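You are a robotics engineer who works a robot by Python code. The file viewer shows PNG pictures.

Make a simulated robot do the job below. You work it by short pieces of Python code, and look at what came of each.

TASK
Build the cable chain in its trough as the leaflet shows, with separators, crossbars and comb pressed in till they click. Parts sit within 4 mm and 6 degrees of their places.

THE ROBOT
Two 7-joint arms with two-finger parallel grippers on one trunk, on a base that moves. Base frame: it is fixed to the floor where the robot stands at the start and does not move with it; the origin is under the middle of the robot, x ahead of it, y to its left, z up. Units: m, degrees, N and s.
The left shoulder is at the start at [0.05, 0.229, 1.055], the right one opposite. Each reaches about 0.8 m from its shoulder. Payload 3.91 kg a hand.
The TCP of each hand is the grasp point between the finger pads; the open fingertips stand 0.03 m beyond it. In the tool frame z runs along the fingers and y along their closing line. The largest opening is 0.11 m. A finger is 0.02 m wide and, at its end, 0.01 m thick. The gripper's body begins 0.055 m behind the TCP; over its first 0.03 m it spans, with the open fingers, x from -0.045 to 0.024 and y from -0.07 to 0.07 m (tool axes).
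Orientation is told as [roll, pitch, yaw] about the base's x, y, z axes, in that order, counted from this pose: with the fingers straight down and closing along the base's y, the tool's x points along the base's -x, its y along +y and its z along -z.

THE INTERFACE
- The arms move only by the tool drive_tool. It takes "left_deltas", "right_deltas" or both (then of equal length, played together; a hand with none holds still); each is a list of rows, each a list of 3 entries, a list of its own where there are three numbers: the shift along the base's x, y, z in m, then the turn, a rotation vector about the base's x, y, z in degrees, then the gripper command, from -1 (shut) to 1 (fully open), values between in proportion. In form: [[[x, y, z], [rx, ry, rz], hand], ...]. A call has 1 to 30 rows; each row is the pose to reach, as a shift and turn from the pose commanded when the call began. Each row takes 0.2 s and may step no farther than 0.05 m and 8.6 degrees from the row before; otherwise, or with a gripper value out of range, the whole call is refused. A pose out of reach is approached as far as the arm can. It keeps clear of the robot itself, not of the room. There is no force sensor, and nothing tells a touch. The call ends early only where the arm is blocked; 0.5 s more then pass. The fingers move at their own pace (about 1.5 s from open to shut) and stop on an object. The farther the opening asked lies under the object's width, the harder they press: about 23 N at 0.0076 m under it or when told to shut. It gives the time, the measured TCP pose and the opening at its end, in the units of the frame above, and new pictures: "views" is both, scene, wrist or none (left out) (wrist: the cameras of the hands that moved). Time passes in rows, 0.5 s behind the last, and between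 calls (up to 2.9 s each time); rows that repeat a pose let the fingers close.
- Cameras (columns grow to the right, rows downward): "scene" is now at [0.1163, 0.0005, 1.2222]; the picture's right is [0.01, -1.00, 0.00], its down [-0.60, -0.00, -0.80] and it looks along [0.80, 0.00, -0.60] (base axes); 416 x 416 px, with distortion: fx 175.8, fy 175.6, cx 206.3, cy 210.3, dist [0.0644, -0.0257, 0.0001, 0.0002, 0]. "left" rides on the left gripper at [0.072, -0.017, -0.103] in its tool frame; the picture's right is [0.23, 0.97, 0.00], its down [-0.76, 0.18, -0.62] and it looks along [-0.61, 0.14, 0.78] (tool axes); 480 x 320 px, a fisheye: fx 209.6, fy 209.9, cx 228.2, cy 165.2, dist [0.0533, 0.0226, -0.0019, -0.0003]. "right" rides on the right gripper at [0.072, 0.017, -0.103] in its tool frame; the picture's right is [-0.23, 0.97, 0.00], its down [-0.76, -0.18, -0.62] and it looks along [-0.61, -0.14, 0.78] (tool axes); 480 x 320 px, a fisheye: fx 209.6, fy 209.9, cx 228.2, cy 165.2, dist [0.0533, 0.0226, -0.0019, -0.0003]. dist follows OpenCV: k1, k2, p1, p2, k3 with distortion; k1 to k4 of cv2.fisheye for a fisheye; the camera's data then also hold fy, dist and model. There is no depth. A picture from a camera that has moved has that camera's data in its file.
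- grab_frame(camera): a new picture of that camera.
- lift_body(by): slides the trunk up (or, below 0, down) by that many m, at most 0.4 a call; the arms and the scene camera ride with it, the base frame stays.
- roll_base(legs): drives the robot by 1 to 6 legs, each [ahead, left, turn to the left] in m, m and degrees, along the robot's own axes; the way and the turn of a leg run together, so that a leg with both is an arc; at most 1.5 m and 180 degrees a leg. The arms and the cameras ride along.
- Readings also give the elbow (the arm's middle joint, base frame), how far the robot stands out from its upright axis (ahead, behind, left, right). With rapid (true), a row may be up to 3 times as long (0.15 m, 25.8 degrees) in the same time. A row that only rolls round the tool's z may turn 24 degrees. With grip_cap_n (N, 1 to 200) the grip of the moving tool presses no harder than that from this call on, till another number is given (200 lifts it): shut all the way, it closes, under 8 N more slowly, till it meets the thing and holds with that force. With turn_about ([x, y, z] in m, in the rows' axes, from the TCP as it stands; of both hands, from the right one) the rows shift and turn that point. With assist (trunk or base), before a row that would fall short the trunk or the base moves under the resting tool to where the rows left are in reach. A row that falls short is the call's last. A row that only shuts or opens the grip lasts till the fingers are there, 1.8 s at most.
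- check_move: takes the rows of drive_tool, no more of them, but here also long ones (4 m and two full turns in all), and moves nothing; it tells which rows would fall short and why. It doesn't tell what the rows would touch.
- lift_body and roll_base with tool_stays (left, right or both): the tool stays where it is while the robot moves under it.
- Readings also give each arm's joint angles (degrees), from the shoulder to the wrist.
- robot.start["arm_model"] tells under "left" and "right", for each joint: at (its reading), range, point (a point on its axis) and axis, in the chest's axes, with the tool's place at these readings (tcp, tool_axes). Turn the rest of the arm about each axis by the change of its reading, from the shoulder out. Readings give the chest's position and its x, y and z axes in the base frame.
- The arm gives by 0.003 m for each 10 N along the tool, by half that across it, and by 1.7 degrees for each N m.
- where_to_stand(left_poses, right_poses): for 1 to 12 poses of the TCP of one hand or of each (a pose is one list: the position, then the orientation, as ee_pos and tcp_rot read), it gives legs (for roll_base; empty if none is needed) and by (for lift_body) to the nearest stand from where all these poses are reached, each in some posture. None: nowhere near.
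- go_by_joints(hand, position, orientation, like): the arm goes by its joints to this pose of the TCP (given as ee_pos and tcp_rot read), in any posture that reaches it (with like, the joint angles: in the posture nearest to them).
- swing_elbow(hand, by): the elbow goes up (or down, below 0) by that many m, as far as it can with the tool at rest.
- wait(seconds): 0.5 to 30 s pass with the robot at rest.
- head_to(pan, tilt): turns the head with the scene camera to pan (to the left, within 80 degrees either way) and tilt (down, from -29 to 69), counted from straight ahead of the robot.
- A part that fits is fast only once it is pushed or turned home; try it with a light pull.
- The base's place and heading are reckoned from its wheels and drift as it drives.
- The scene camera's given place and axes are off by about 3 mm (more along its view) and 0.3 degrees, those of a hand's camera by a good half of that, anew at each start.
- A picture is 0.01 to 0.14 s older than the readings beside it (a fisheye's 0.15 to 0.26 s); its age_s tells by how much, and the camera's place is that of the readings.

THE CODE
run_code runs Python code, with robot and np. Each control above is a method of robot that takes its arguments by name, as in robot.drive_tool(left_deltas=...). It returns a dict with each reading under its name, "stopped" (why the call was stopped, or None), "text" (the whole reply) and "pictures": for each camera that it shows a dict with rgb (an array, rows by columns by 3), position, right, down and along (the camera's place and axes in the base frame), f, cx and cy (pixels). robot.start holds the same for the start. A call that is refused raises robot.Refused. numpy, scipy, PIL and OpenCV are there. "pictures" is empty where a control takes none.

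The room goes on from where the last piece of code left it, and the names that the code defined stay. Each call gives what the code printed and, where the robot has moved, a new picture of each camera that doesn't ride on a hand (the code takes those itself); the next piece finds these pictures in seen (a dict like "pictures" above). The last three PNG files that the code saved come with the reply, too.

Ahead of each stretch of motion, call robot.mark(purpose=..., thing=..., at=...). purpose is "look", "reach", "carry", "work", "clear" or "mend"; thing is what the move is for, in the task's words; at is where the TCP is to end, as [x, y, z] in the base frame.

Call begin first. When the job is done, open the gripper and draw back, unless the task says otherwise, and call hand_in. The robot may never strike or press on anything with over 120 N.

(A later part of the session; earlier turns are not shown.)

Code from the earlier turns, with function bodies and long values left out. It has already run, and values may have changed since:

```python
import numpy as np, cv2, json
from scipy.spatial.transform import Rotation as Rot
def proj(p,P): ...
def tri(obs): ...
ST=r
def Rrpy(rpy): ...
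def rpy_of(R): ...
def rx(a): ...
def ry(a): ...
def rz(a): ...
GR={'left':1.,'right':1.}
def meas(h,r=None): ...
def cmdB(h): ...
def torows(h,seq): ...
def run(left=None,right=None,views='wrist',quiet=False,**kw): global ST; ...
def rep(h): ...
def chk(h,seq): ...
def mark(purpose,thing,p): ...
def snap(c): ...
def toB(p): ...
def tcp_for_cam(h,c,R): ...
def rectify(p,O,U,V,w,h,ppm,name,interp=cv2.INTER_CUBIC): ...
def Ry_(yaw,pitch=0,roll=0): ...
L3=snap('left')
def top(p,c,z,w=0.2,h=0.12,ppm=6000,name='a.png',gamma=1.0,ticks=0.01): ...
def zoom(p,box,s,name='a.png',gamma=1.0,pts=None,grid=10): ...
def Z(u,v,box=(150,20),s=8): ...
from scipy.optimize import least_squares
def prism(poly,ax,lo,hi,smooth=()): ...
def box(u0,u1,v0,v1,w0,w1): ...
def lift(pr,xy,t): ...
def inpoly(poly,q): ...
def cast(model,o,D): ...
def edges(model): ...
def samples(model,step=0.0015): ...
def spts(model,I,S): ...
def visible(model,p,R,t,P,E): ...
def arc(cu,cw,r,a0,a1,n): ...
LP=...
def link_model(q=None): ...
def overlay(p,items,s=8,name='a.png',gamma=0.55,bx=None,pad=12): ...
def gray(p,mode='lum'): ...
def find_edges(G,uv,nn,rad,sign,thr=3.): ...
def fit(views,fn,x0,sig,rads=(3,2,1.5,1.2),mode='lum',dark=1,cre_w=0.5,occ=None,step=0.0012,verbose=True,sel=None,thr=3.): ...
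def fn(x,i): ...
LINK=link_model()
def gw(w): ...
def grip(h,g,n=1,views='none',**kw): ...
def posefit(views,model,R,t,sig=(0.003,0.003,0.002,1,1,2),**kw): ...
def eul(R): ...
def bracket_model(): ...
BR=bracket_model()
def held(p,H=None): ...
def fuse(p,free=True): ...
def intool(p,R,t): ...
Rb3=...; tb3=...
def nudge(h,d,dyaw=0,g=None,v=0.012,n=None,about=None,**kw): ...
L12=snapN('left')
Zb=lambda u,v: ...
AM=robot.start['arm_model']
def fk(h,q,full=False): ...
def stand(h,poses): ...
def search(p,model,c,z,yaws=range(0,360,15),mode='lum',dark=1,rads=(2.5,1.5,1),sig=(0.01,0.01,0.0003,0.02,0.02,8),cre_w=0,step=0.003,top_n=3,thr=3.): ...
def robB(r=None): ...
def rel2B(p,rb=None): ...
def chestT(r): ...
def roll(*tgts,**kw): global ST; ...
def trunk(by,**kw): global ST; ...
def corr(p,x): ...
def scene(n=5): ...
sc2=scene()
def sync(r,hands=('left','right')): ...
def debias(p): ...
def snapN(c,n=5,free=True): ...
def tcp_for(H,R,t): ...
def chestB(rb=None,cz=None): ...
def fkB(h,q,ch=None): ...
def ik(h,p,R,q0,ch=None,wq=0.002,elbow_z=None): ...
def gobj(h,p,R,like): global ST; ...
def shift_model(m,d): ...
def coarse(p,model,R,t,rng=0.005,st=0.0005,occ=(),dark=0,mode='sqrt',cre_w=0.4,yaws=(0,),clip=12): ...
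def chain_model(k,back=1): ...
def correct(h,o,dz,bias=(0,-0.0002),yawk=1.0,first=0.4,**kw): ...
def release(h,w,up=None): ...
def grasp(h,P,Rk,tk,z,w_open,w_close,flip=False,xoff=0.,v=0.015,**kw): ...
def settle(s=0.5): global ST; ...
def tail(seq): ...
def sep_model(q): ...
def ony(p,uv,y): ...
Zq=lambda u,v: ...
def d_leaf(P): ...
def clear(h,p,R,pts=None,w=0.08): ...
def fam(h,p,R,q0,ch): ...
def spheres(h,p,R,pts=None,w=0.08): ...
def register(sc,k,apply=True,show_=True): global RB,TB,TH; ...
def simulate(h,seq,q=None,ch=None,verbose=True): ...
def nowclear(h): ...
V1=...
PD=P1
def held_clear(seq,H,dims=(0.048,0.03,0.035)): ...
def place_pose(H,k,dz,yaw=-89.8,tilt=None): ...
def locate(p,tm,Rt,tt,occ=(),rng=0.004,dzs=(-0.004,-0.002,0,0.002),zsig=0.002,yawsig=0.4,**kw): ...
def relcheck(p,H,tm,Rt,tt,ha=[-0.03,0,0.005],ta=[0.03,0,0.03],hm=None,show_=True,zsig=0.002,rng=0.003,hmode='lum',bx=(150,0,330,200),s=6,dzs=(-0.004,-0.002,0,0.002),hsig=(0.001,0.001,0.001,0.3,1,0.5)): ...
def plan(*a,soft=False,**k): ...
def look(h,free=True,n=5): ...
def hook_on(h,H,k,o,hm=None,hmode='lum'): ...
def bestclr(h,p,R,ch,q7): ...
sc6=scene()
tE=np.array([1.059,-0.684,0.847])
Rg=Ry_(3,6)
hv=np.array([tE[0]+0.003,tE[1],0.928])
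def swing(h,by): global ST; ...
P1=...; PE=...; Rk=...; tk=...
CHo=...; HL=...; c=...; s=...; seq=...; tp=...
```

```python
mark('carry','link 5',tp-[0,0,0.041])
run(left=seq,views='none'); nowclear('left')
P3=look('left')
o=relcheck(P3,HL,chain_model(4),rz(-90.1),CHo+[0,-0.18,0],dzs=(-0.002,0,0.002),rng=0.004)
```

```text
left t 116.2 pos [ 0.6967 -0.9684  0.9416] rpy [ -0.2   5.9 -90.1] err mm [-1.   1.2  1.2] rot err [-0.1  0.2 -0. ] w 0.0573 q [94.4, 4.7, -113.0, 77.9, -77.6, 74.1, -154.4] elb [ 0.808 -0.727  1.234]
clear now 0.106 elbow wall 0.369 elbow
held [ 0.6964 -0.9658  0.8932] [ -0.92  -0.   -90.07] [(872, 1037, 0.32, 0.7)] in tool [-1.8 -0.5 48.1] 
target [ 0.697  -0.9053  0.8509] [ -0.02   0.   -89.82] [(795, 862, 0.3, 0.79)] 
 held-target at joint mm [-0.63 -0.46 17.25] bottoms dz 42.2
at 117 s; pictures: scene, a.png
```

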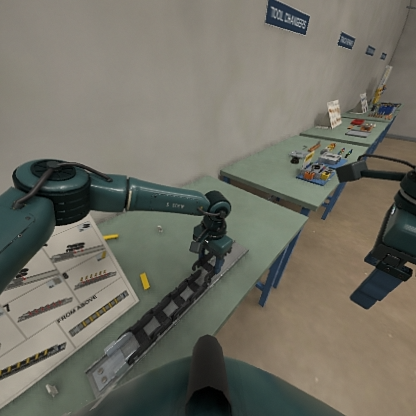

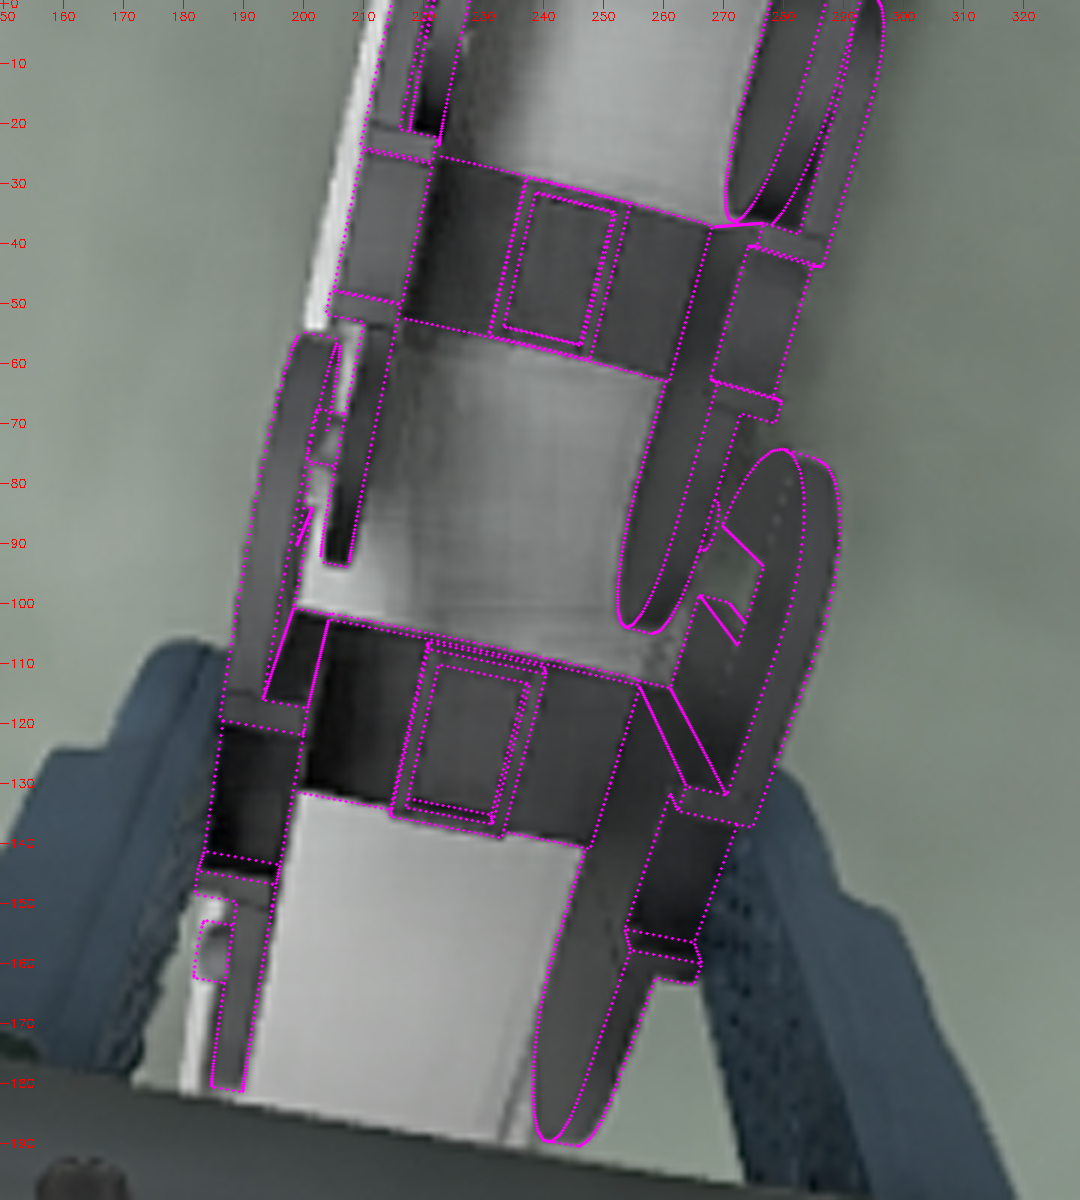

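```python
o,P6=hook_on('left',HL,5,o)
def ikl(h,p,R,q0,ch=None,q3min=-126):
    lo,hi=np.array(AM[h]['range']).T.copy(); lo[2]=min(q3min,q0[2]+3) if q0[2]<q3min else q3min; q0=np.clip(np.array(q0,float),lo+.01,hi-.01)
    def f(q):
        a,Ra,pts,_=fkB(h,q,ch); return np.r_[(a-p)*1000,Rot.from_matrix(Ra@R.T).as_rotvec(degrees=True)*3,(q-q0)*0.002]
    so=least_squares(f,q0,bounds=(lo,hi),x_scale=10); return so.x,np.linalg.norm(so.fun[:6])
def simulate(h,seq,q=None,ch=None,verbose=True):
    q=np.array(ST[h+'_joint angles'] if q is None else q,float); out=[]
    for p,R,g in seq:
        q,e=ikl(h,p,R,q,ch); a,Ra,pts,_=fkB(h,q,ch); c=clear(h,a,Ra,pts,(g+1)*0.055); out.append((q,e,pts[3],c))
    i=int(np.argmin([o[3][0] for o in out]));j=int(np.argmin([o[3][2] for o in out]))
    if verbose: print('sim: rows',len(seq),'max ik err',round(max(o[1] for o in out),2),'| leaflet clr',round(out[i][3][0],3),out[i][3][1],'row',i,'| wall',round(out[j][3][2],3),out[j][3][3],'| end q',out[-1][0].round(0),'elbow',out[-1][2].round(3))
    return out
tF=np.array([1.167,-0.595,0.847])
for t in (6,9,12,16):
    for q3 in(-115,-126,-140):
        q,e=ikl('left',tF+[-0.005,0,0.048],Ry_(14,-t),[100,50,-146,50,-60,50,-130] ,q3min=q3) if q3==-140 else ikl('left',tF+[-0.005,0,0.048],Ry_(14,-t),[100,50,q3,50,-60,50,-130],q3min=q3)
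        a,Ra,pts,_=fkB('left',q);print(t,q.round(0),round(e,2),clear('left',a,Ra,pts)[:2])
```

```text
left t 117.5 pos [ 0.699  -0.9677  0.9275] rpy [ -0.2   5.9 -90.1] err mm [0.8 1.2 0.1] rot err [-0.1  0.2 -0.2] w 0.0573 q [92.9, 4.4, -113.7, 76.7, -78.4, 73.2, -155.0] elb [ 0.802 -0.728  1.225]
held [ 0.6988 -0.9655  0.8802] [ -0.91  -0.   -90.12] [(843, 1020, 0.28, 0.7)] in tool [-1.7 -0.6 48. ] 
target [ 0.6982 -0.9044  0.8511] [ -0.04   0.   -88.94] [(777, 831, 0.29, 0.81)] 
 held-target at joint mm [ 0.2  -1.08  4.12] bottoms dz 29.1
left t 119.7 pos [ 0.6974 -0.9676  0.906 ] rpy [  1.    5.8 -89.3] err mm [-1.4  0.1  8.5] rot err [-0.2 -1.  -0.1] w 0.0578 q [90.7, 3.0, -115.1, 75.1, -80.5, 71.7, -153.7] elb [ 0.798 -0.737  1.214]
held [ 0.6984 -0.9653  0.8594] [  2.02   0.62 -89.22] [(832, 998, 0.31, 0.7)] in tool [-1.   0.3 47. ] 
target [ 0.6972 -0.9045  0.8511] [ -0.06   0.01 -89.32] [(737, 791, 0.26, 0.83)] 
 held-target at joint mm [-0.22 -0.99  8.61] bottoms dz 8.3
6 [  84.   55. -115.   43.  -74.   63. -134.] 0.0 (np.float64(0.006630285572464832), 'fore')
6 [  89.   54. -126.   43.  -66.   61. -135.] 0.0 (np.float64(0.013812622923586496), 'fore')
6 [  94.   51. -141.   43.  -55.   57. -137.] 0.0 (np.float64(0.022838912260212972), 'fore')
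9 [  85.   57. -115.   48.  -79.   61. -129.] 0.0 (np.float64(0.006551790297508353), 'fore')
9 [  90.   56. -126.   48.  -72.   58. -130.] 0.0 (np.float64(0.014606302508699764), 'fore')
9 [  96.   52. -143.   48.  -58.   53. -133.] 0.0 (np.float64(0.026123049224506152), 'fore')
12 [  86.   59. -115.   52.  -84.   59. -125.] 0.0 (np.float64(0.005947980859114632), 'fore')
12 [  91.   57. -126.   52.  -77.   56. -125.] 0.0 (np.float64(0.014671832686346205), 'fore')
12 [  98.   53. -143.   52.  -65.   50. -128.] 0.0 (np.float64(0.025464870929961476), 'fore')
16 [  86.   61. -115.   57.  -91.   57. -119.] 0.0 (np.float64(0.004500641302129557), 'fore')
16 [  92.   59. -126.   57.  -85.   53. -119.] 0.0 (np.float64(0.011940012267969806), 'fore')
16 [  99.   55. -143.   57.  -73.   47. -120.] 0.0 (np.float64(0.023744283377242388), 'fore')
at 120 s; pictures: scene, a.png
```

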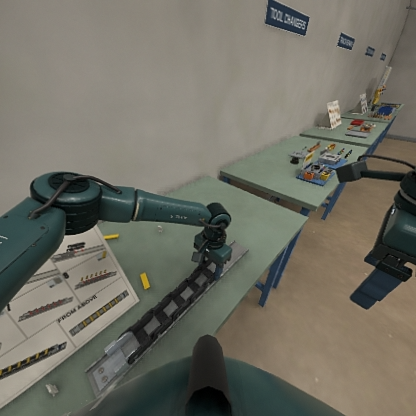

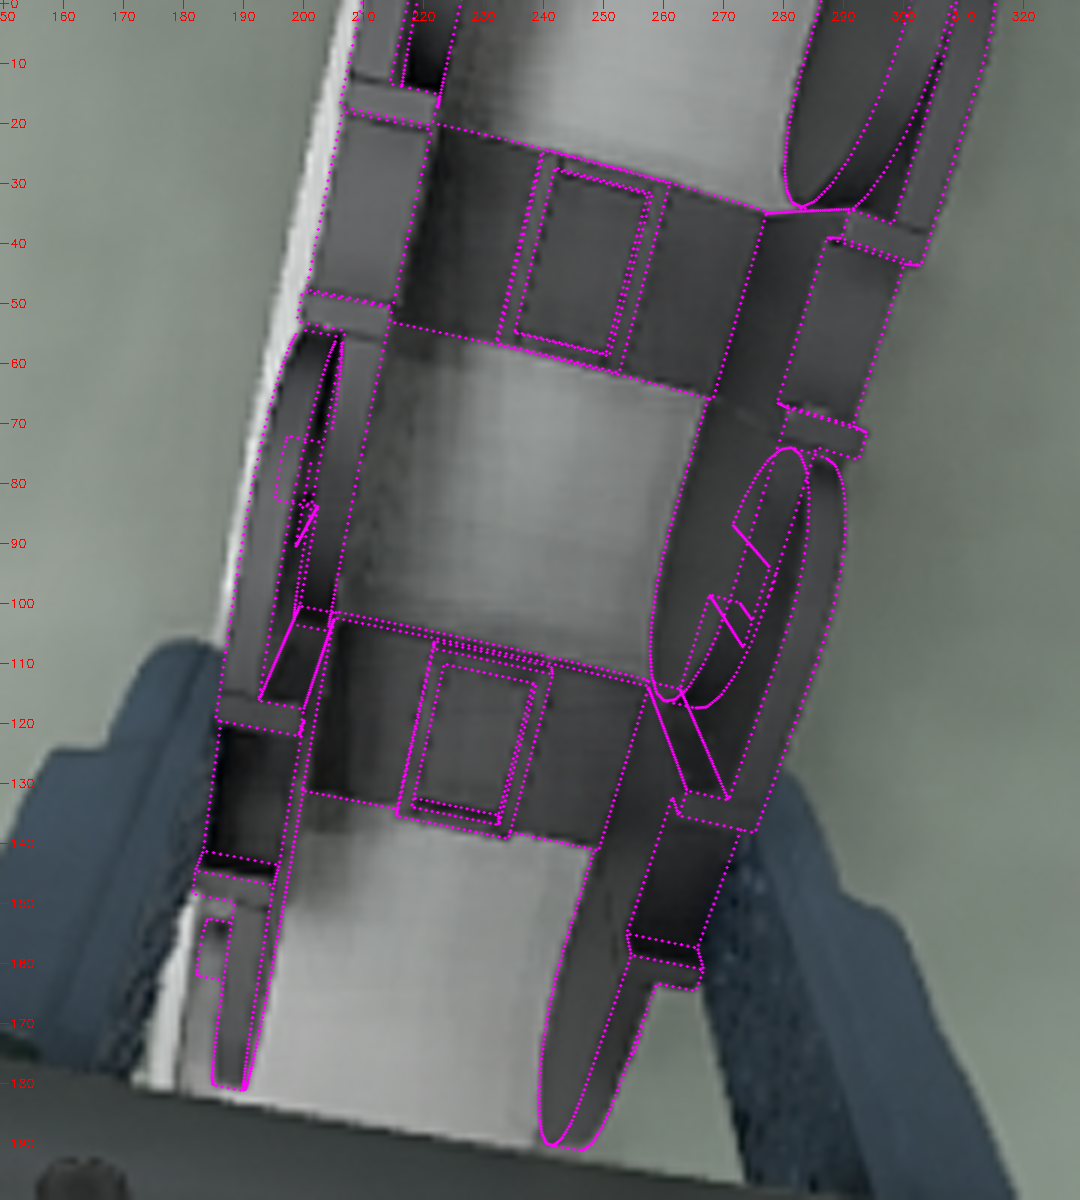

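```python
def trough_model(vi=0.0303,vo=0.034,h=0.010,u0=-0.06,u1=0.09):
    return [box(u0,u1,s*vi,s*vo,-0.004,h) for s in(1,-1)]
def fit_trough(p,t0,occ,q=(0.0303,0.034,0.010),free=False,yaw=-90,u0=-0.06,u1=0.09):
    f=lambda x,i:(trough_model(x[2],x[3],x[4],u0,u1),rz(yaw+x[1]),np.array(t0)+[x[0],0,0])
    sg=[0.002,0.7]+([0.001,0.001,0.002] if free else [1e-5]*3)
    x=fit([p],f,[0,0,*q],sg,rads=(2.5,1.5,1),dark=0,cre_w=1,occ=lambda i:occ,sel=lambda P,E,v,i:(np.abs(E[:,0])>0.9)&(P[:,2]>0),verbose=False)
    return x,f(x,0)
for nm,p,t0,occ in [('L3',fuse(dict(L3,hand='left',tcp=np.array([0.7004,-0.5989,0.9505]),R=Ry_(90.1),cmd=(np.array([0.7,-0.6,0.95]),Ry_(90)))),[0.7012,-0.667,0.8505],[(BR,Rb3,tb3)]),('L12',L12,[0.7013,-0.725,0.851],[(chain_model(1),rz(-90),np.array([0.7013,-0.7249,0.851]))]),('P3',P3,[0.697,-0.905,0.851],[(chain_model(4),rz(-89.8),np.array([0.697,-0.9053,0.851])),(LINK,*held(P3,HL))]),('P6',P6,[0.697,-0.905,0.851],[(chain_model(4),o[2],o[3]),(LINK,o[0],o[1])])]:
    x,it=fit_trough(p,t0,occ,free=True,u0=-0.055);print(nm,x,fit.q,it[2])
overlay(P6,[it],s=6,bx=(150,0,330,200),gamma=0.7);
```

```text
L3 [0.0002 0.1306 0.0302 0.0338 0.0098] [(189, 193, 0.09, 0.96)] [ 0.7014 -0.667   0.8505]
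L12 [-0.0008 -0.6082  0.0303  0.0338  0.0098] [(279, 280, 0.14, 1.0)] [ 0.7005 -0.725   0.851 ]
P3 [-0.0002 -0.1502  0.0305  0.0339  0.0101] [(58, 71, 0.12, 0.76)] [ 0.6968 -0.905   0.851 ]
P6 [ 0.0002 -0.3202  0.0305  0.0337  0.01  ] [(74, 93, 0.13, 0.73)] [ 0.6972 -0.905   0.851 ]
at 120 s; pictures: a.png
```

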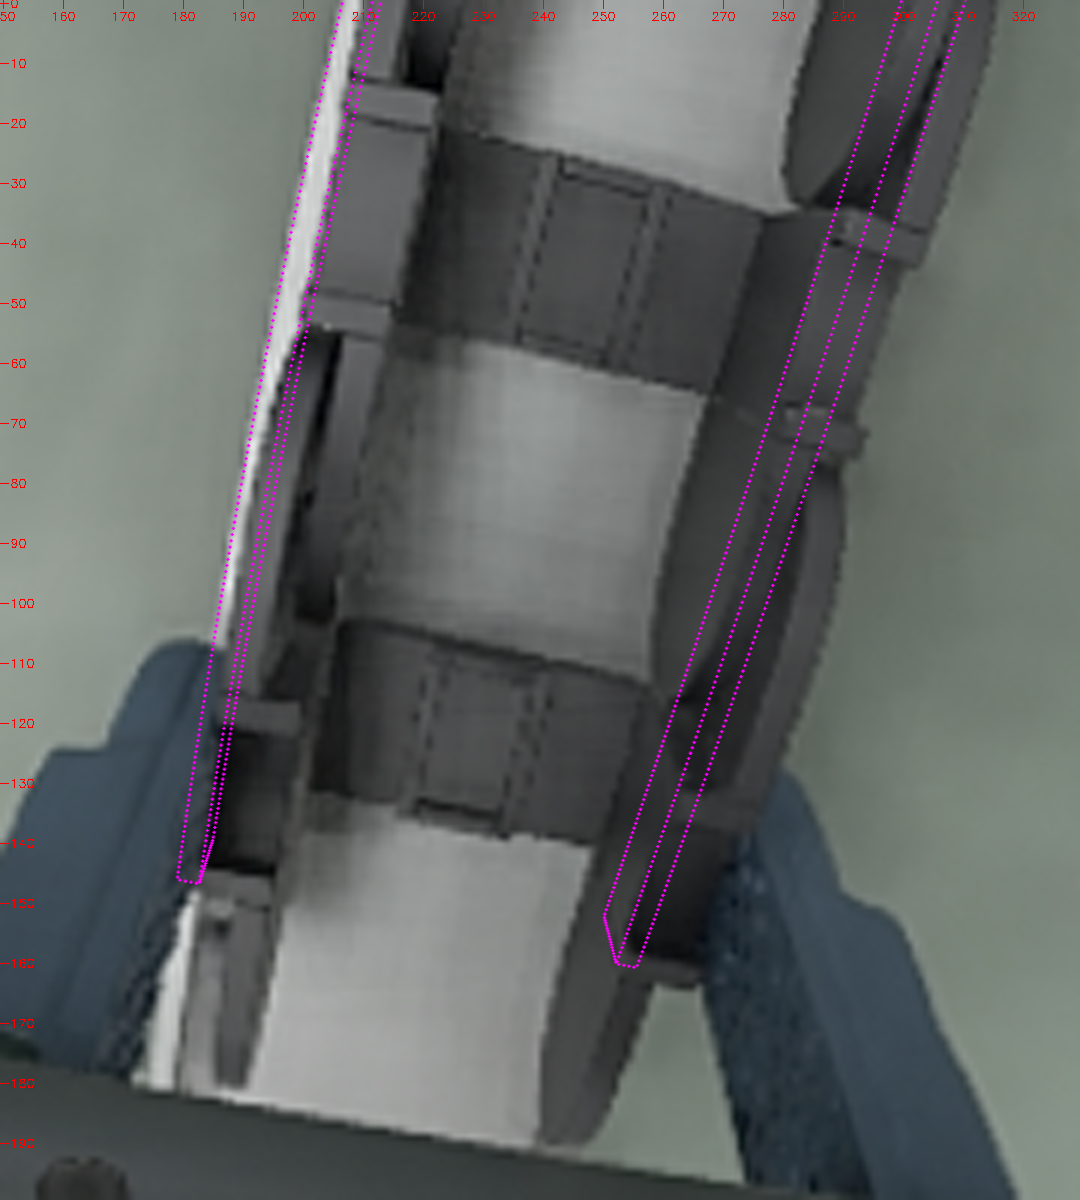

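```python
mark('mend','link 5',[0.697,-0.968,0.899])
p,R=cmdB('left'); R=rz(-0.9)@R
run(left=[(p+[0,0,0.007],R,GR['left']),(p+[-0.0008,0.0002,0.0115],R,GR['left']),(p+[-0.0018,0.0004,0.0115],R,GR['left'])],views='none')
P=look('left',False); o=relcheck(P,HL,chain_model(4),o[2],o[3],rng=0.002,dzs=(0,),show_=False,hsig=(0.001,0.001,0.002,1.5,1.5,0.5))
x,it=fit_trough(P,[0.697,-0.965,0.851],[(chain_model(4),o[2],o[3]),(LINK,o[0],o[1])],q=(0.0303,0.0338,0.0098),u0=-0.115,u1=0.06);print(it[2],eul(it[1]),fit.q)
```

```text
left t 121.1 pos [ 0.6967 -0.968   0.9087] rpy [  0.    5.9 -89.9] err mm [-0.3 -0.6 -0.3] rot err [-0.1  0.   0.3] w 0.0578 q [90.9, 3.7, -114.6, 75.8, -79.9, 71.9, -154.6] elb [ 0.802 -0.729  1.217]
held [ 0.6976 -0.9636  0.8617] [  1.25   1.52 -89.62] [(843, 977, 0.26, 0.74)] in tool [-1.   0.4 47.1] 
target [ 0.697  -0.9036  0.8511] [ -0.08   0.01 -89.85] [(748, 802, 0.28, 0.8)] 
 held-target at joint mm [  0.11  -0.13 -13.55] bottoms dz 10.7
[ 0.697 -0.965  0.851] [  0.       0.     -90.2792] [(122, 136, 0.18, 0.78)]
at 122 s; pictures: scene
```

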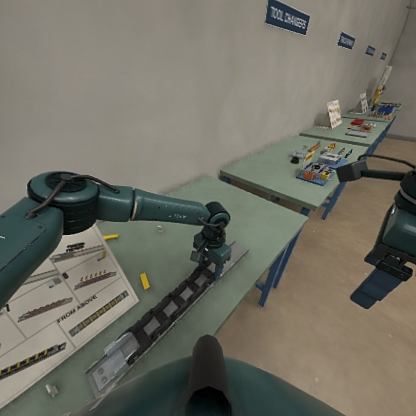

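```python
mark('carry','link 5',[0.696,-0.968,0.898])
p,R=cmdB('left'); R=rz(-0.4)@R
run(left=[(p+[-0.0007,0,-a],R,GR['left']) for a in (0,0.003,0.007,0.011,0.013)],views='none')
P6=look('left',False); o=relcheck(P6,intool(P,o[0],o[1]),chain_model(4),o[2],o[3],rng=0.002,dzs=(0,),hsig=(0.001,0.001,0.002,1.5,1.5,0.5),ha=[-0.03,0,0.0175],ta=[0.03,0,0.0175])
```

```text
left t 123.0 pos [ 0.6958 -0.9687  0.8981] rpy [ -0.2   5.8 -90.4] err mm [-0.5 -1.3  2.1] rot err [-0.2  0.2  0.2] w 0.0578 q [89.4, 2.9, -115.8, 74.3, -80.3, 70.3, -155.6] elb [ 0.799 -0.734  1.21 ]
held [ 0.696  -0.9651  0.8523] [  0.07   1.25 -90.33] [(759, 894, 0.28, 0.72)] in tool [-0.8  0.  46.6] 
target [ 0.6961 -0.9042  0.8516] [ -0.1    0.02 -90.35] [(736, 780, 0.29, 0.82)] 
 held-target at joint mm [ 0.18 -1.29  1.36] bottoms dz 0.7
at 123 s; pictures: scene, a.png
```

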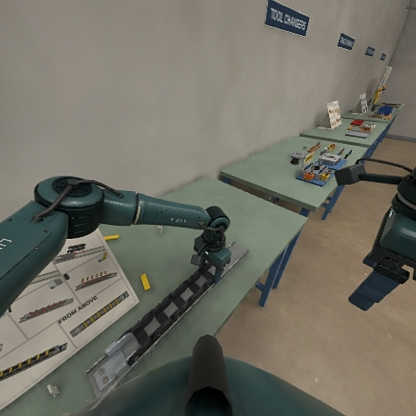

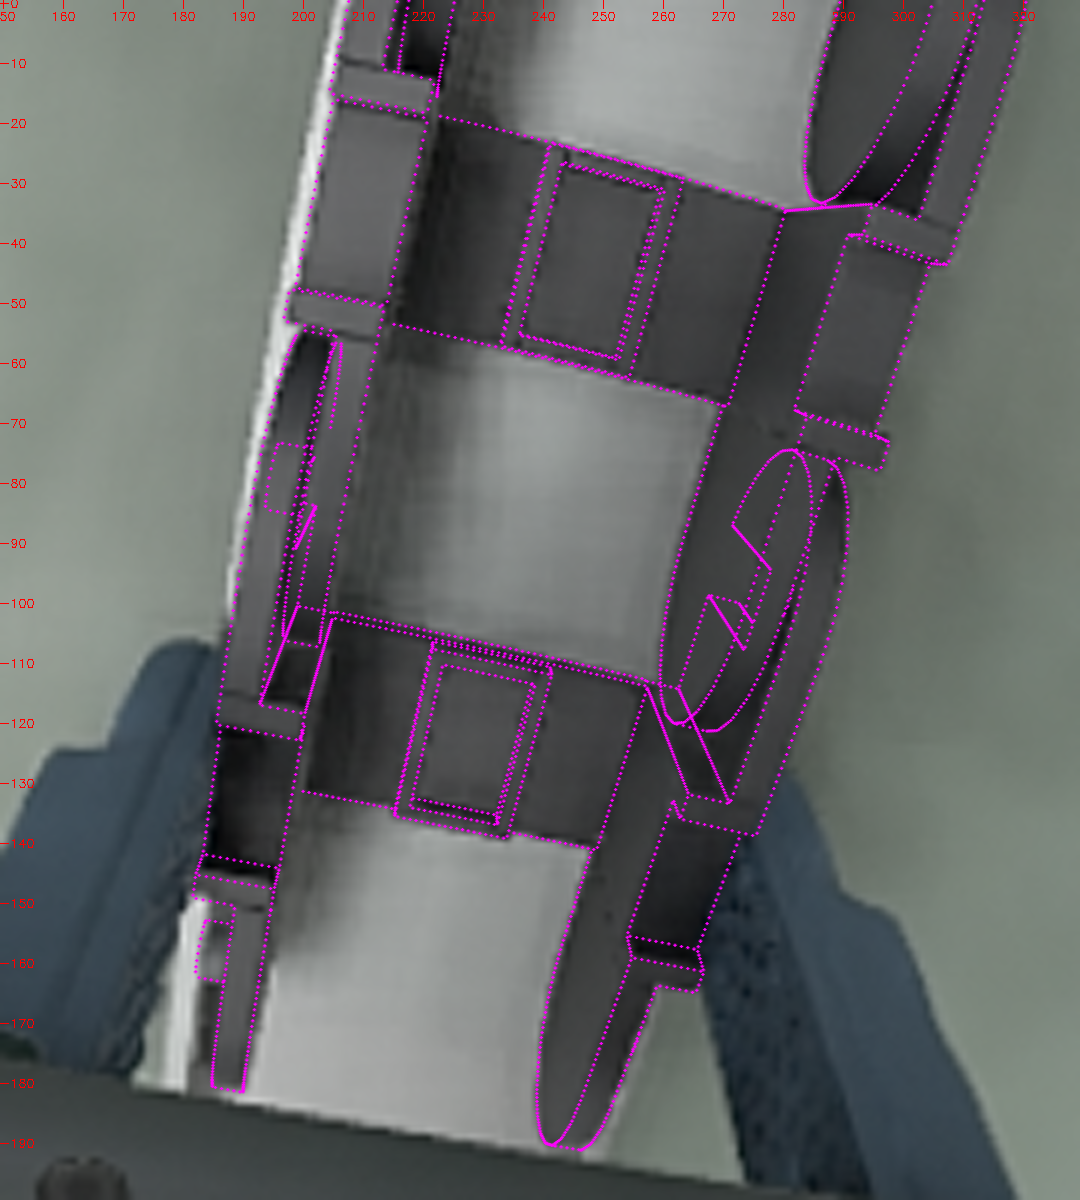

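```python
mark('clear','link 5',[0.72,-0.96,1.0])
p,R=release('left',0.076)
seq=plan('left',[(p+[0,0,0.05],R,gw(0.078)),([0.80,-0.92,1.09],Ry_(-65,0),gw(0.085))],v=0.045,rnd=0.025)
run(left=seq,views='none')
mark('reach','link 6',[1.162,-0.595,0.897])
trunk(0.015)
Rg=Ry_(14,-10); hv=np.array([tF[0]-0.005,tF[1],0.94])
seq=plan('left',[([0.97,-0.85,1.16],Ry_(-30,-6),gw(0.088)),([1.12,-0.66,1.14],Ry_(6,-10),gw(0.09)),([1.15,-0.605,1.03],Rg,gw(0.09)),(hv,Rg,gw(0.09))],v=0.045)
s=simulate('left',seq); print([float(round(o[3][0],3)) for o in s],[int(o[0][2]) for o in s]); c=chk('left',seq)
```

```text
left t 126.1 pos [ 0.8002 -0.9189  1.0901] rpy [ -0.1  -0.1 -65. ] err mm [0.2 1.1 0.1] rot err [-0.1  0.  -0. ] w 0.0853 q [110.3, 25.1, -108.4, 88.1, -71.1, 81.5, -140.5] elb [ 0.857 -0.626  1.317]
stopped None t 127.0 chest z 1.2229 1.2313 [-0.455, 0.048]
sim: rows 17 max ik err 0.0 | leaflet clr 0.044 fore row 16 | wall 0.039 body | end q [  95.   59. -125.   53.  -77.   61. -127.] elbow [ 0.89  -0.457  1.235]
[0.127, 0.1, 0.075, 0.056, 0.053, 0.059, 0.075, 0.085, 0.103, 0.108, 0.112, 0.102, 0.087, 0.084, 0.076, 0.052, 0.044] [-109, -110, -111, -112, -113, -114, -116, -118, -119, -121, -122, -123, -124, -125, -125, -125, -124]
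every row is in reach
at 127 s; pictures: scene
```

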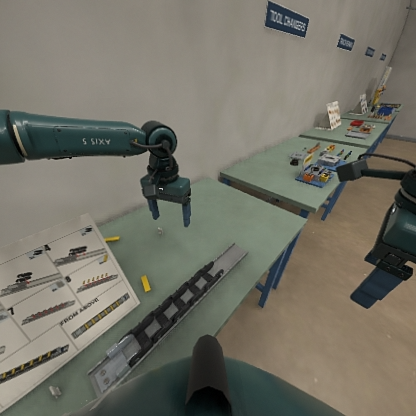

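```python
run(left=seq,views='none'); nowclear('left')
P1=look('left'); print(ST['chest position'])
Rk,tk=coarse(P1,LINK,rz(14),tF,0.007,0.001,dark=1)
Rk,tk=posefit(P1,LINK,Rk,tk,sig=(0.004,0.004,0.002,0.3,0.3,2),rads=(2,1.2,1),cre_w=0.3);print(tk,eul(Rk))
overlay(P1,[(LINK,Rk,tk)],s=6); zoom(P1,(0,0,480,320),2.5,'b.png',0.8,grid=20); PF=P1
s=simulate('left',plan('left',[([tk[0]-0.004,tk[1],0.8975],Rg,gw(0.075))],v=0.015))
```

```text
left t 130.9 pos [ 1.1614 -0.5924  0.939 ] rpy [-0.  -9.9 14. ] err mm [-0.6  2.6 -1. ] rot err [-0.   0.1 -0. ] w 0.0905 q [92.6, 59.8, -120.9, 53.5, -79.4, 62.0, -126.9] elb [ 0.889 -0.451  1.232]
clear now 0.042 fore wall 0.04 body
[0.5287, -0.5173, 1.2349]
fit (used, of, median px, good share) [(905, 1051, 0.27, 0.72)]
[ 1.167  -0.5925  0.8465] [-0.404   0.0606 13.9221]
sim: rows 5 max ik err 0.0 | leaflet clr 0.017 fore row 4 | wall 0.037 body | end q [  85.   56. -120.   47.  -76.   57. -129.] elbow [ 0.891 -0.47   1.21 ]
at 131 s; pictures: scene, a.png, b.png
```

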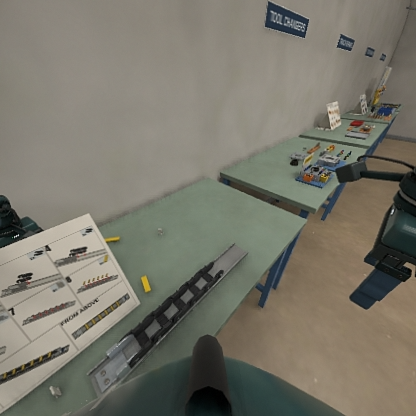

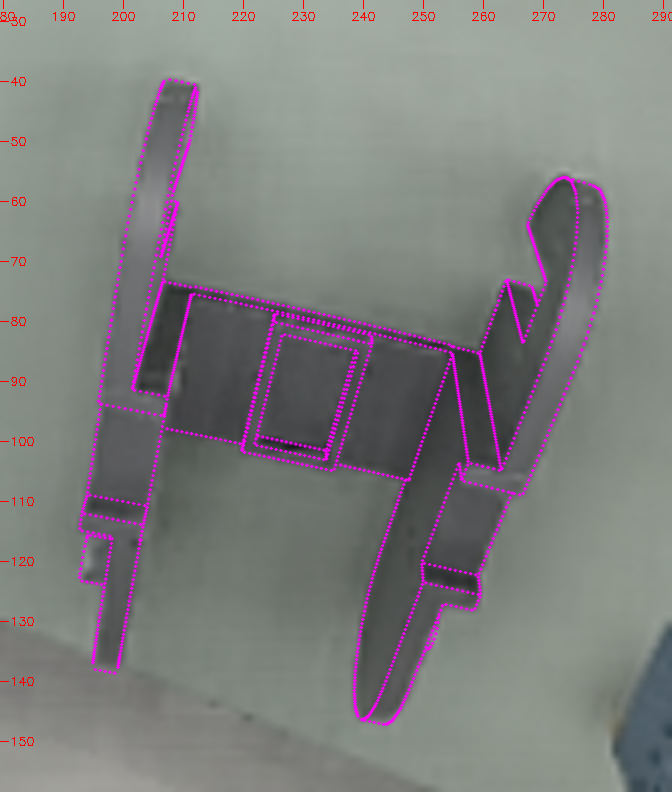

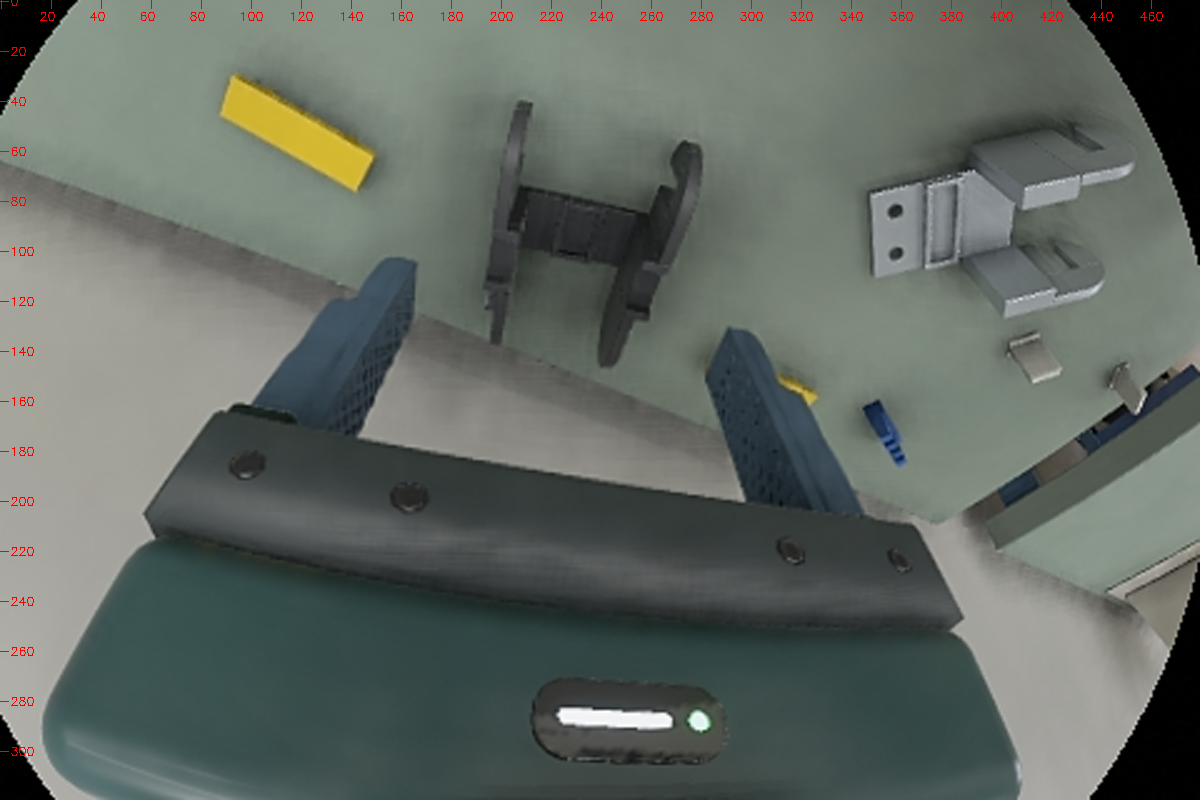

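```python
swing('left',0.03)
grasp('left',P1,Rk,tk,0.8965,0.075,0.045,xoff=-0.004,v=0.02); nowclear('left')
P2=look('left')
R2,t2=posefit(P2,LINK,Rk,tk,sig=(0.003,0.003,0.002,0.3,0.5,1),cre_w=0.3);HL=intool(P2,R2,t2);print(t2,eul(R2),HL[1],eul(HL[0]))
CHo=np.array([0.6962,-0.7250,0.8515])
tp,Rp=place_pose(HL,6,0.041,yaw=-90.25); print(tp,rpy_of(Rp))
p,R=cmdB('left')
seq=plan('left',[(p+[-0.004,0,0.07],R,None),([1.115,-0.70,1.09],Ry_(0,-10),None),([1.0,-0.88,1.10],Ry_(-35,-10),None),(tp+[0.07,0.015,0.07],Ry_(-84,-10),None),(tp+[0.004,0,0.02],Rp,None),(tp,Rp,None)],v=0.045,rnd=0.03)
s=simulate('left',seq); hc=held_clear(seq,HL); print('held clr',hc); c=chk('left',seq)
if 'every row' in c['text'] and hc>0.025 and min(o[3][0] for o in s[2:])>0.025 and abs(ST['left_gripper_width']-0.0577)<0.001:
    mark('carry','link 6',tp-[0,0,0.041])
    run(left=seq,views='none')
    P3=look('left')
    o=relcheck(P3,HL,chain_model(5),rz(-90.2),CHo+[0,-0.24,0],dzs=(-0.002,0,0.002),rng=0.004)
    x,it=fit_trough(P3,[0.696,-1.025,0.851],[(chain_model(5),o[2],o[3]),(LINK,o[0],o[1])],q=(0.0303,0.0338,0.0098),u0=-0.115,u1=0.09);print('trough',it[2],eul(it[1]),fit.q)
```

```text
None
left t 132.6 pos [ 1.1618 -0.5939  0.9399] rpy [ 0.  -9.9 13.9] err mm [0.1 0.7 0.1] rot err [-0.   0.1 -0.1] w 0.0905 q [101.9, 55.1, -142.7, 53.3, -64.1, 55.2, -129.6] elb [ 0.891 -0.471  1.257]
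left t 134.4 pos [ 1.1633 -0.5925  0.8957] rpy [-0.  -9.9 14. ] err mm [-0.4  1.4 -1.2] rot err [-0.   0.1 -0.1] w 0.0574 q [90.4, 53.9, -132.8, 47.0, -66.4, 53.7, -131.1] elb [ 0.892 -0.483  1.222]
clear now 0.024 fore wall 0.036 body
fit (used, of, median px, good share) [(889, 1027, 0.28, 0.73)]
[ 1.1671 -0.5938  0.8471] [-0.5812 -0.0449 13.7067] [ 0.0055 -0.0005  0.0496] [ 179.4152   -9.8022 -179.7836]
[ 0.6967 -1.022   0.9423] [  0.      -9.8039 -90.1315]
sim: rows 21 max ik err 0.0 | leaflet clr 0.031 fore row 0 | wall 0.038 body | end q [  93.    4. -115.   77.  -86.   58. -152.] elbow [ 0.802 -0.732  1.243]
held clr 0.068
every row is in reach
left t 139.5 pos [ 0.698  -1.024   0.9432] rpy [  0.   -9.7 -90.3] err mm [ 1.3 -2.1  0.9] rot err [ 0.1 -0.  -0.2] w 0.0574 q [92.2, 3.7, -112.9, 75.7, -86.6, 60.0, -152.2] elb [ 0.804 -0.731  1.238]
held [ 0.6966 -1.0263  0.8937] [ -0.59   0.16 -90.6 ] [(911, 1027, 0.27, 0.76)] in tool [ 5.5 -0.6 49.5] 
target [ 0.697  -0.9649  0.8498] [ -0.02   0.   -90.53] [(715, 785, 0.27, 0.78)] 
 held-target at joint mm [ 0.28 -1.42 18.98] bottoms dz 43.9
trough [ 0.6973 -1.025   0.851 ] [  0.       0.     -90.3413] [(108, 112, 0.22, 0.85)]
at 140 s; pictures: scene, a.png
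```

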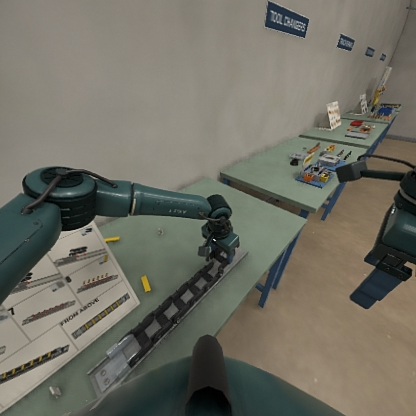

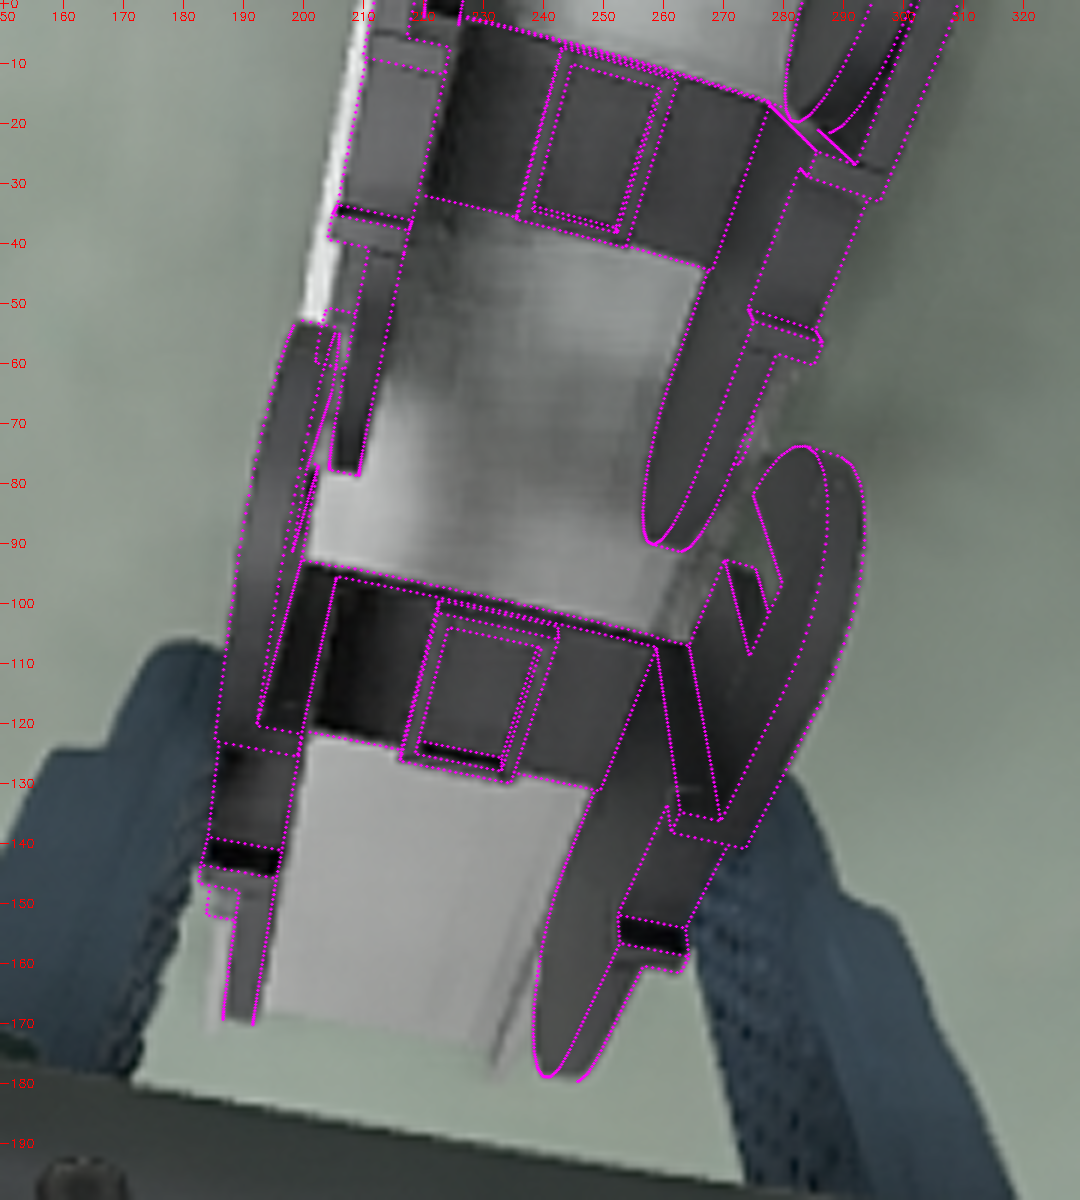

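```python
def hook_on(h,H,k,o,hm=None,hmode='lum',bx=(150,0,330,200)):
    tm=chain_model(k-1); hm=hm or LINK
    dz=o[1][2]-o[3][2]
    correct(h,o,[0.002,(dz-0.027)*0.55,dz-0.027],yawk=0.6,bias=(0,0))
    P=look(h); o=relcheck(P,H,tm,o[2],o[3],rng=0.002,dzs=(-0.001,0.001),show_=False,hm=hm,hmode=hmode)
    x,it=fit_trough(P,[o[1][0],o[1][1],o[3][2]],[(tm,o[2],o[3]),(hm,o[0],o[1])],q=(0.0303,0.0338,0.0098),u0=-0.115,u1=0.06,yaw=eul(o[2])[2]);print('trough',it[2],eul(it[1]),fit.q)
    dz=o[1][2]-o[3][2]
    if abs(o[4][0])<0.001 and abs(o[4][1])<0.0015 and dz<0.031:
        p,R=cmdB(h); dn=0.6*(it[2][0]-o[1][0])-0.4*o[4][0]; R=rz(0.7*(eul(it[1])[2]-eul(o[0])[2]))@R; dd=np.array([dn,-o[4][1]+0.0002,0]); print('shift',dd)
        run(**{h:[(p+dd+[0,0,-a],R,GR[h]) for a in(0.002,0.008,0.014,0.019,dz-0.003,dz,dz+0.001)]},views='none')
        P=look(h,False); o=relcheck(P,H,tm,o[2],o[3],rng=0.002,dzs=(-0.001,0.001),ha=[-0.03,0,0.0175],ta=[0.03,0,0.0175],hm=hm,hmode=hmode,hsig=(0.001,0.001,0.002,1.0,1.5,0.5),bx=bx)
    else: print('NOT LOWERED')
    return o,P
o,P6=hook_on('left',HL,6,o)
```

```text
left t 140.9 pos [ 0.6967 -1.0208  0.9268] rpy [  0.   -9.6 -90.3] err mm [0.1 0.2 1. ] rot err [ 0.2 -0.  -0.2] w 0.0574 q [90.4, 3.5, -113.9, 75.2, -88.1, 58.5, -151.8] elb [ 0.799 -0.732  1.228]
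held [ 0.6957 -1.0242  0.8762] [ -0.7    0.27 -90.54] [(863, 993, 0.25, 0.73)] in tool [ 5.6 -0.6 49.4] 
target [ 0.6964 -0.9655  0.8512] [ -0.04   0.   -90.58] [(733, 816, 0.28, 0.79)] 
 held-target at joint mm [-0.04  1.25  0.13] bottoms dz 25.0
trough [ 0.6966 -1.0242  0.8512] [  0.       0.     -90.4972] [(37, 40, 0.16, 0.88)]
shift [ 0.0005 -0.0011  0.    ]
left t 143.1 pos [ 0.6987 -1.0216  0.9004] rpy [ -0.   -9.9 -90.2] err mm [1.6 0.6 0.6] rot err [-0.1  0.  -0.1] w 0.0574 q [87.6, 2.7, -115.1, 73.0, -89.7, 56.4, -152.2] elb [ 0.798 -0.733  1.212]
held [ 0.697  -1.0248  0.8513] [ -0.89   0.14 -90.49] [(681, 765, 0.27, 0.76)] in tool [ 5.6 -0.7 49.3] 
target [ 0.6975 -0.9645  0.8508] [ -0.06   0.01 -90.21] [(727, 827, 0.3, 0.75)] 
 held-target at joint mm [ 0.12 -0.3   0.58] bottoms dz 0.5
at 144 s; pictures: scene, a.png
```

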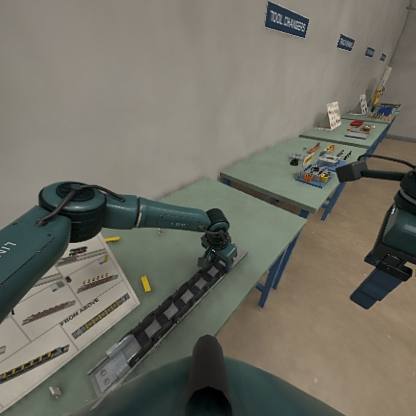

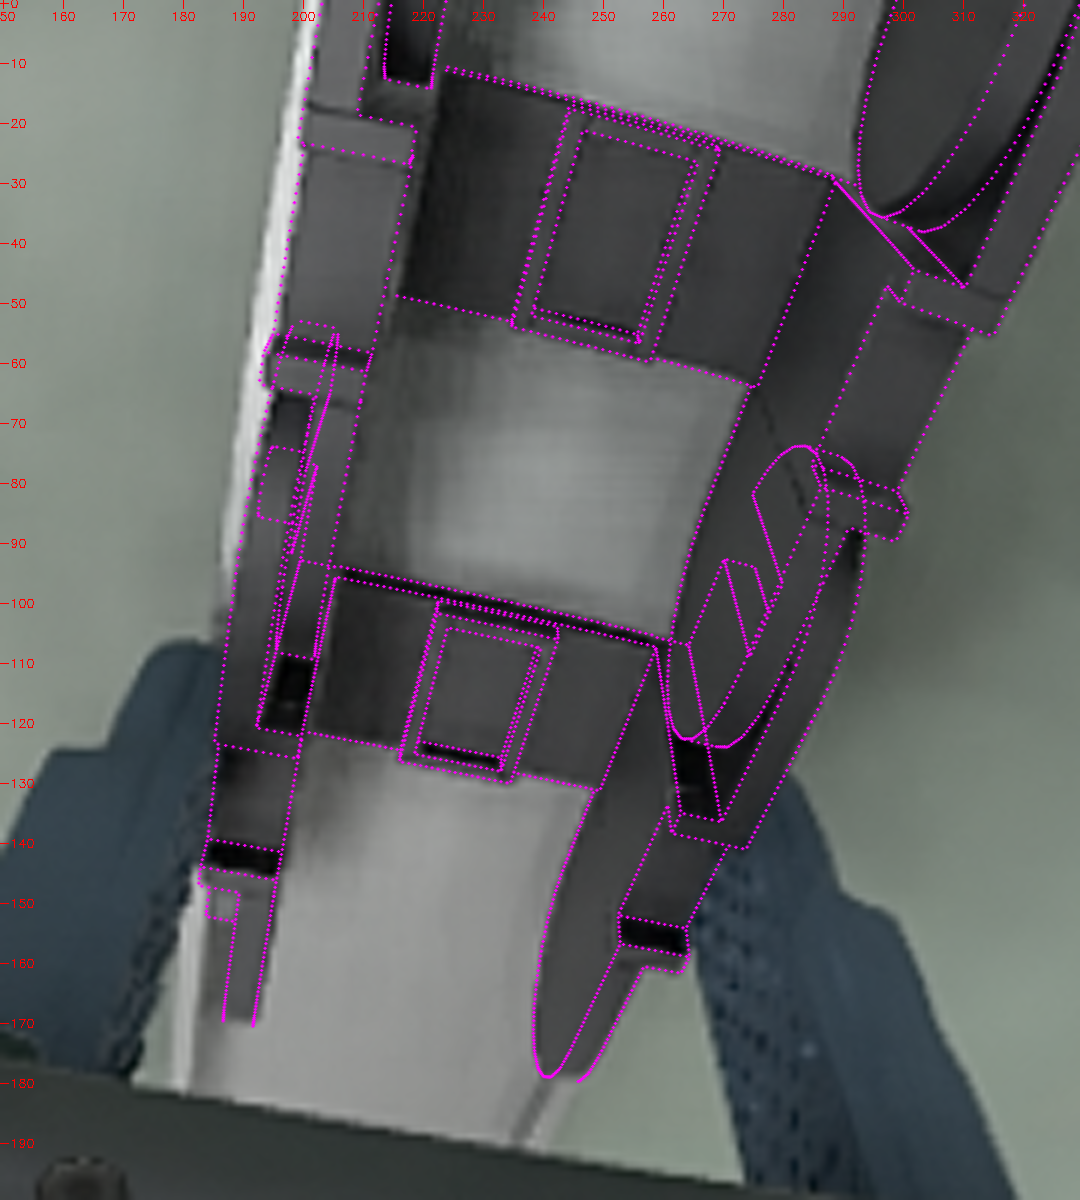

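```python
def eb_model(q):
    ue,pw,ft,cu,pu,pv,rw,rh=q; g=type('G',(),LP);M=[];h=g.P/2
    for s in(1,-1):
        M.append(box(-g.bu,g.bu,s*g.vi,s*g.vo,0,g.H))
        a1=270-np.degrees(np.arcsin(g.sw/g.Re))
        M.append(prism([[-g.bu,g.wc-g.Re],[-g.bu,g.wc+g.Re]]+arc(-h,g.wc,g.Re,90,a1,13)+[[-h-g.sw,g.wc+g.st],[-h+g.sw,g.wc+g.st],[-h+g.sw,g.wc-g.Re]],1,s*g.vm2,s*g.vo))
        M.append(box(cu-pu-rw,cu+pu+rw,s*pv,s*(pv+rw),ft,ft+rh))
        M.append(box(cu+s*pu,cu+s*(pu+rw),-pv,pv,ft,ft+rh))
    M.append(box(-g.bu,ue,-pw,pw,0,ft))
    return M
EQ=[0.056,0.0205,0.003,0.0274,0.005,0.018,0.0017,0.003]
o_=search(V1,eb_model(EQ),[1.07,-0.455],0.847,[-48,-43,-38],dark=0,cre_w=0.7,step=0.002,rads=(4,2.5,1.5,1),sig=(0.01,0.01,0.001,0.02,0.02,5))
Re_,te_=coarse(PF,eb_model(EQ),o_[0][2],o_[0][3],0.008,0.001,yaws=(-2,0,2))
x=fit([PF],lambda x,i:(eb_model(x[:8]),rz(x[11])@Re_,te_+x[8:11]),EQ+[0,0,0,0],[0.002,0.001,0.0007,0.002,0.001,0.001,0.0005,0.001,0.003,0.003,0.0007,2],dark=0,cre_w=1,rads=(2.5,1.5,1,1),thr=2)
print(x*1000); EQ=list(x[:8]); EB=eb_model(EQ); REB,tEB=rz(x[11])@Re_,te_+x[8:11]; print(tEB,eul(REB))
overlay(PF,[(EB,REB,tEB)],s=10,gamma=0.8); zoom(PD,(30,70,165,125),10,'b.png',0.8); zoom(PE,(60,60,160,160),11,'c.png',0.8);
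```

```text
0.77 0.29 [ 1.0669 -0.4554  0.8462] [ -0.   -0.  -41.4]
0.77 0.28 [ 1.0669 -0.4554  0.8462] [ -0.   -0.  -41.4]
0.77 0.29 [ 1.0669 -0.4554  0.8462] [ -0.   -0.  -41.4]
fit (used, of, median px, good share) [(921, 939, 0.17, 0.94)]
[  55.4962   19.1501    3.6098   25.8737    6.3683   18.4154    0.8708    0.3258    0.206    -0.2671   -0.0159 -533.447 ]
[ 1.0651 -0.4526  0.8462] [ -0.0001  -0.0003 -39.9689]
at 144 s; pictures: a.png, b.png, c.png
```

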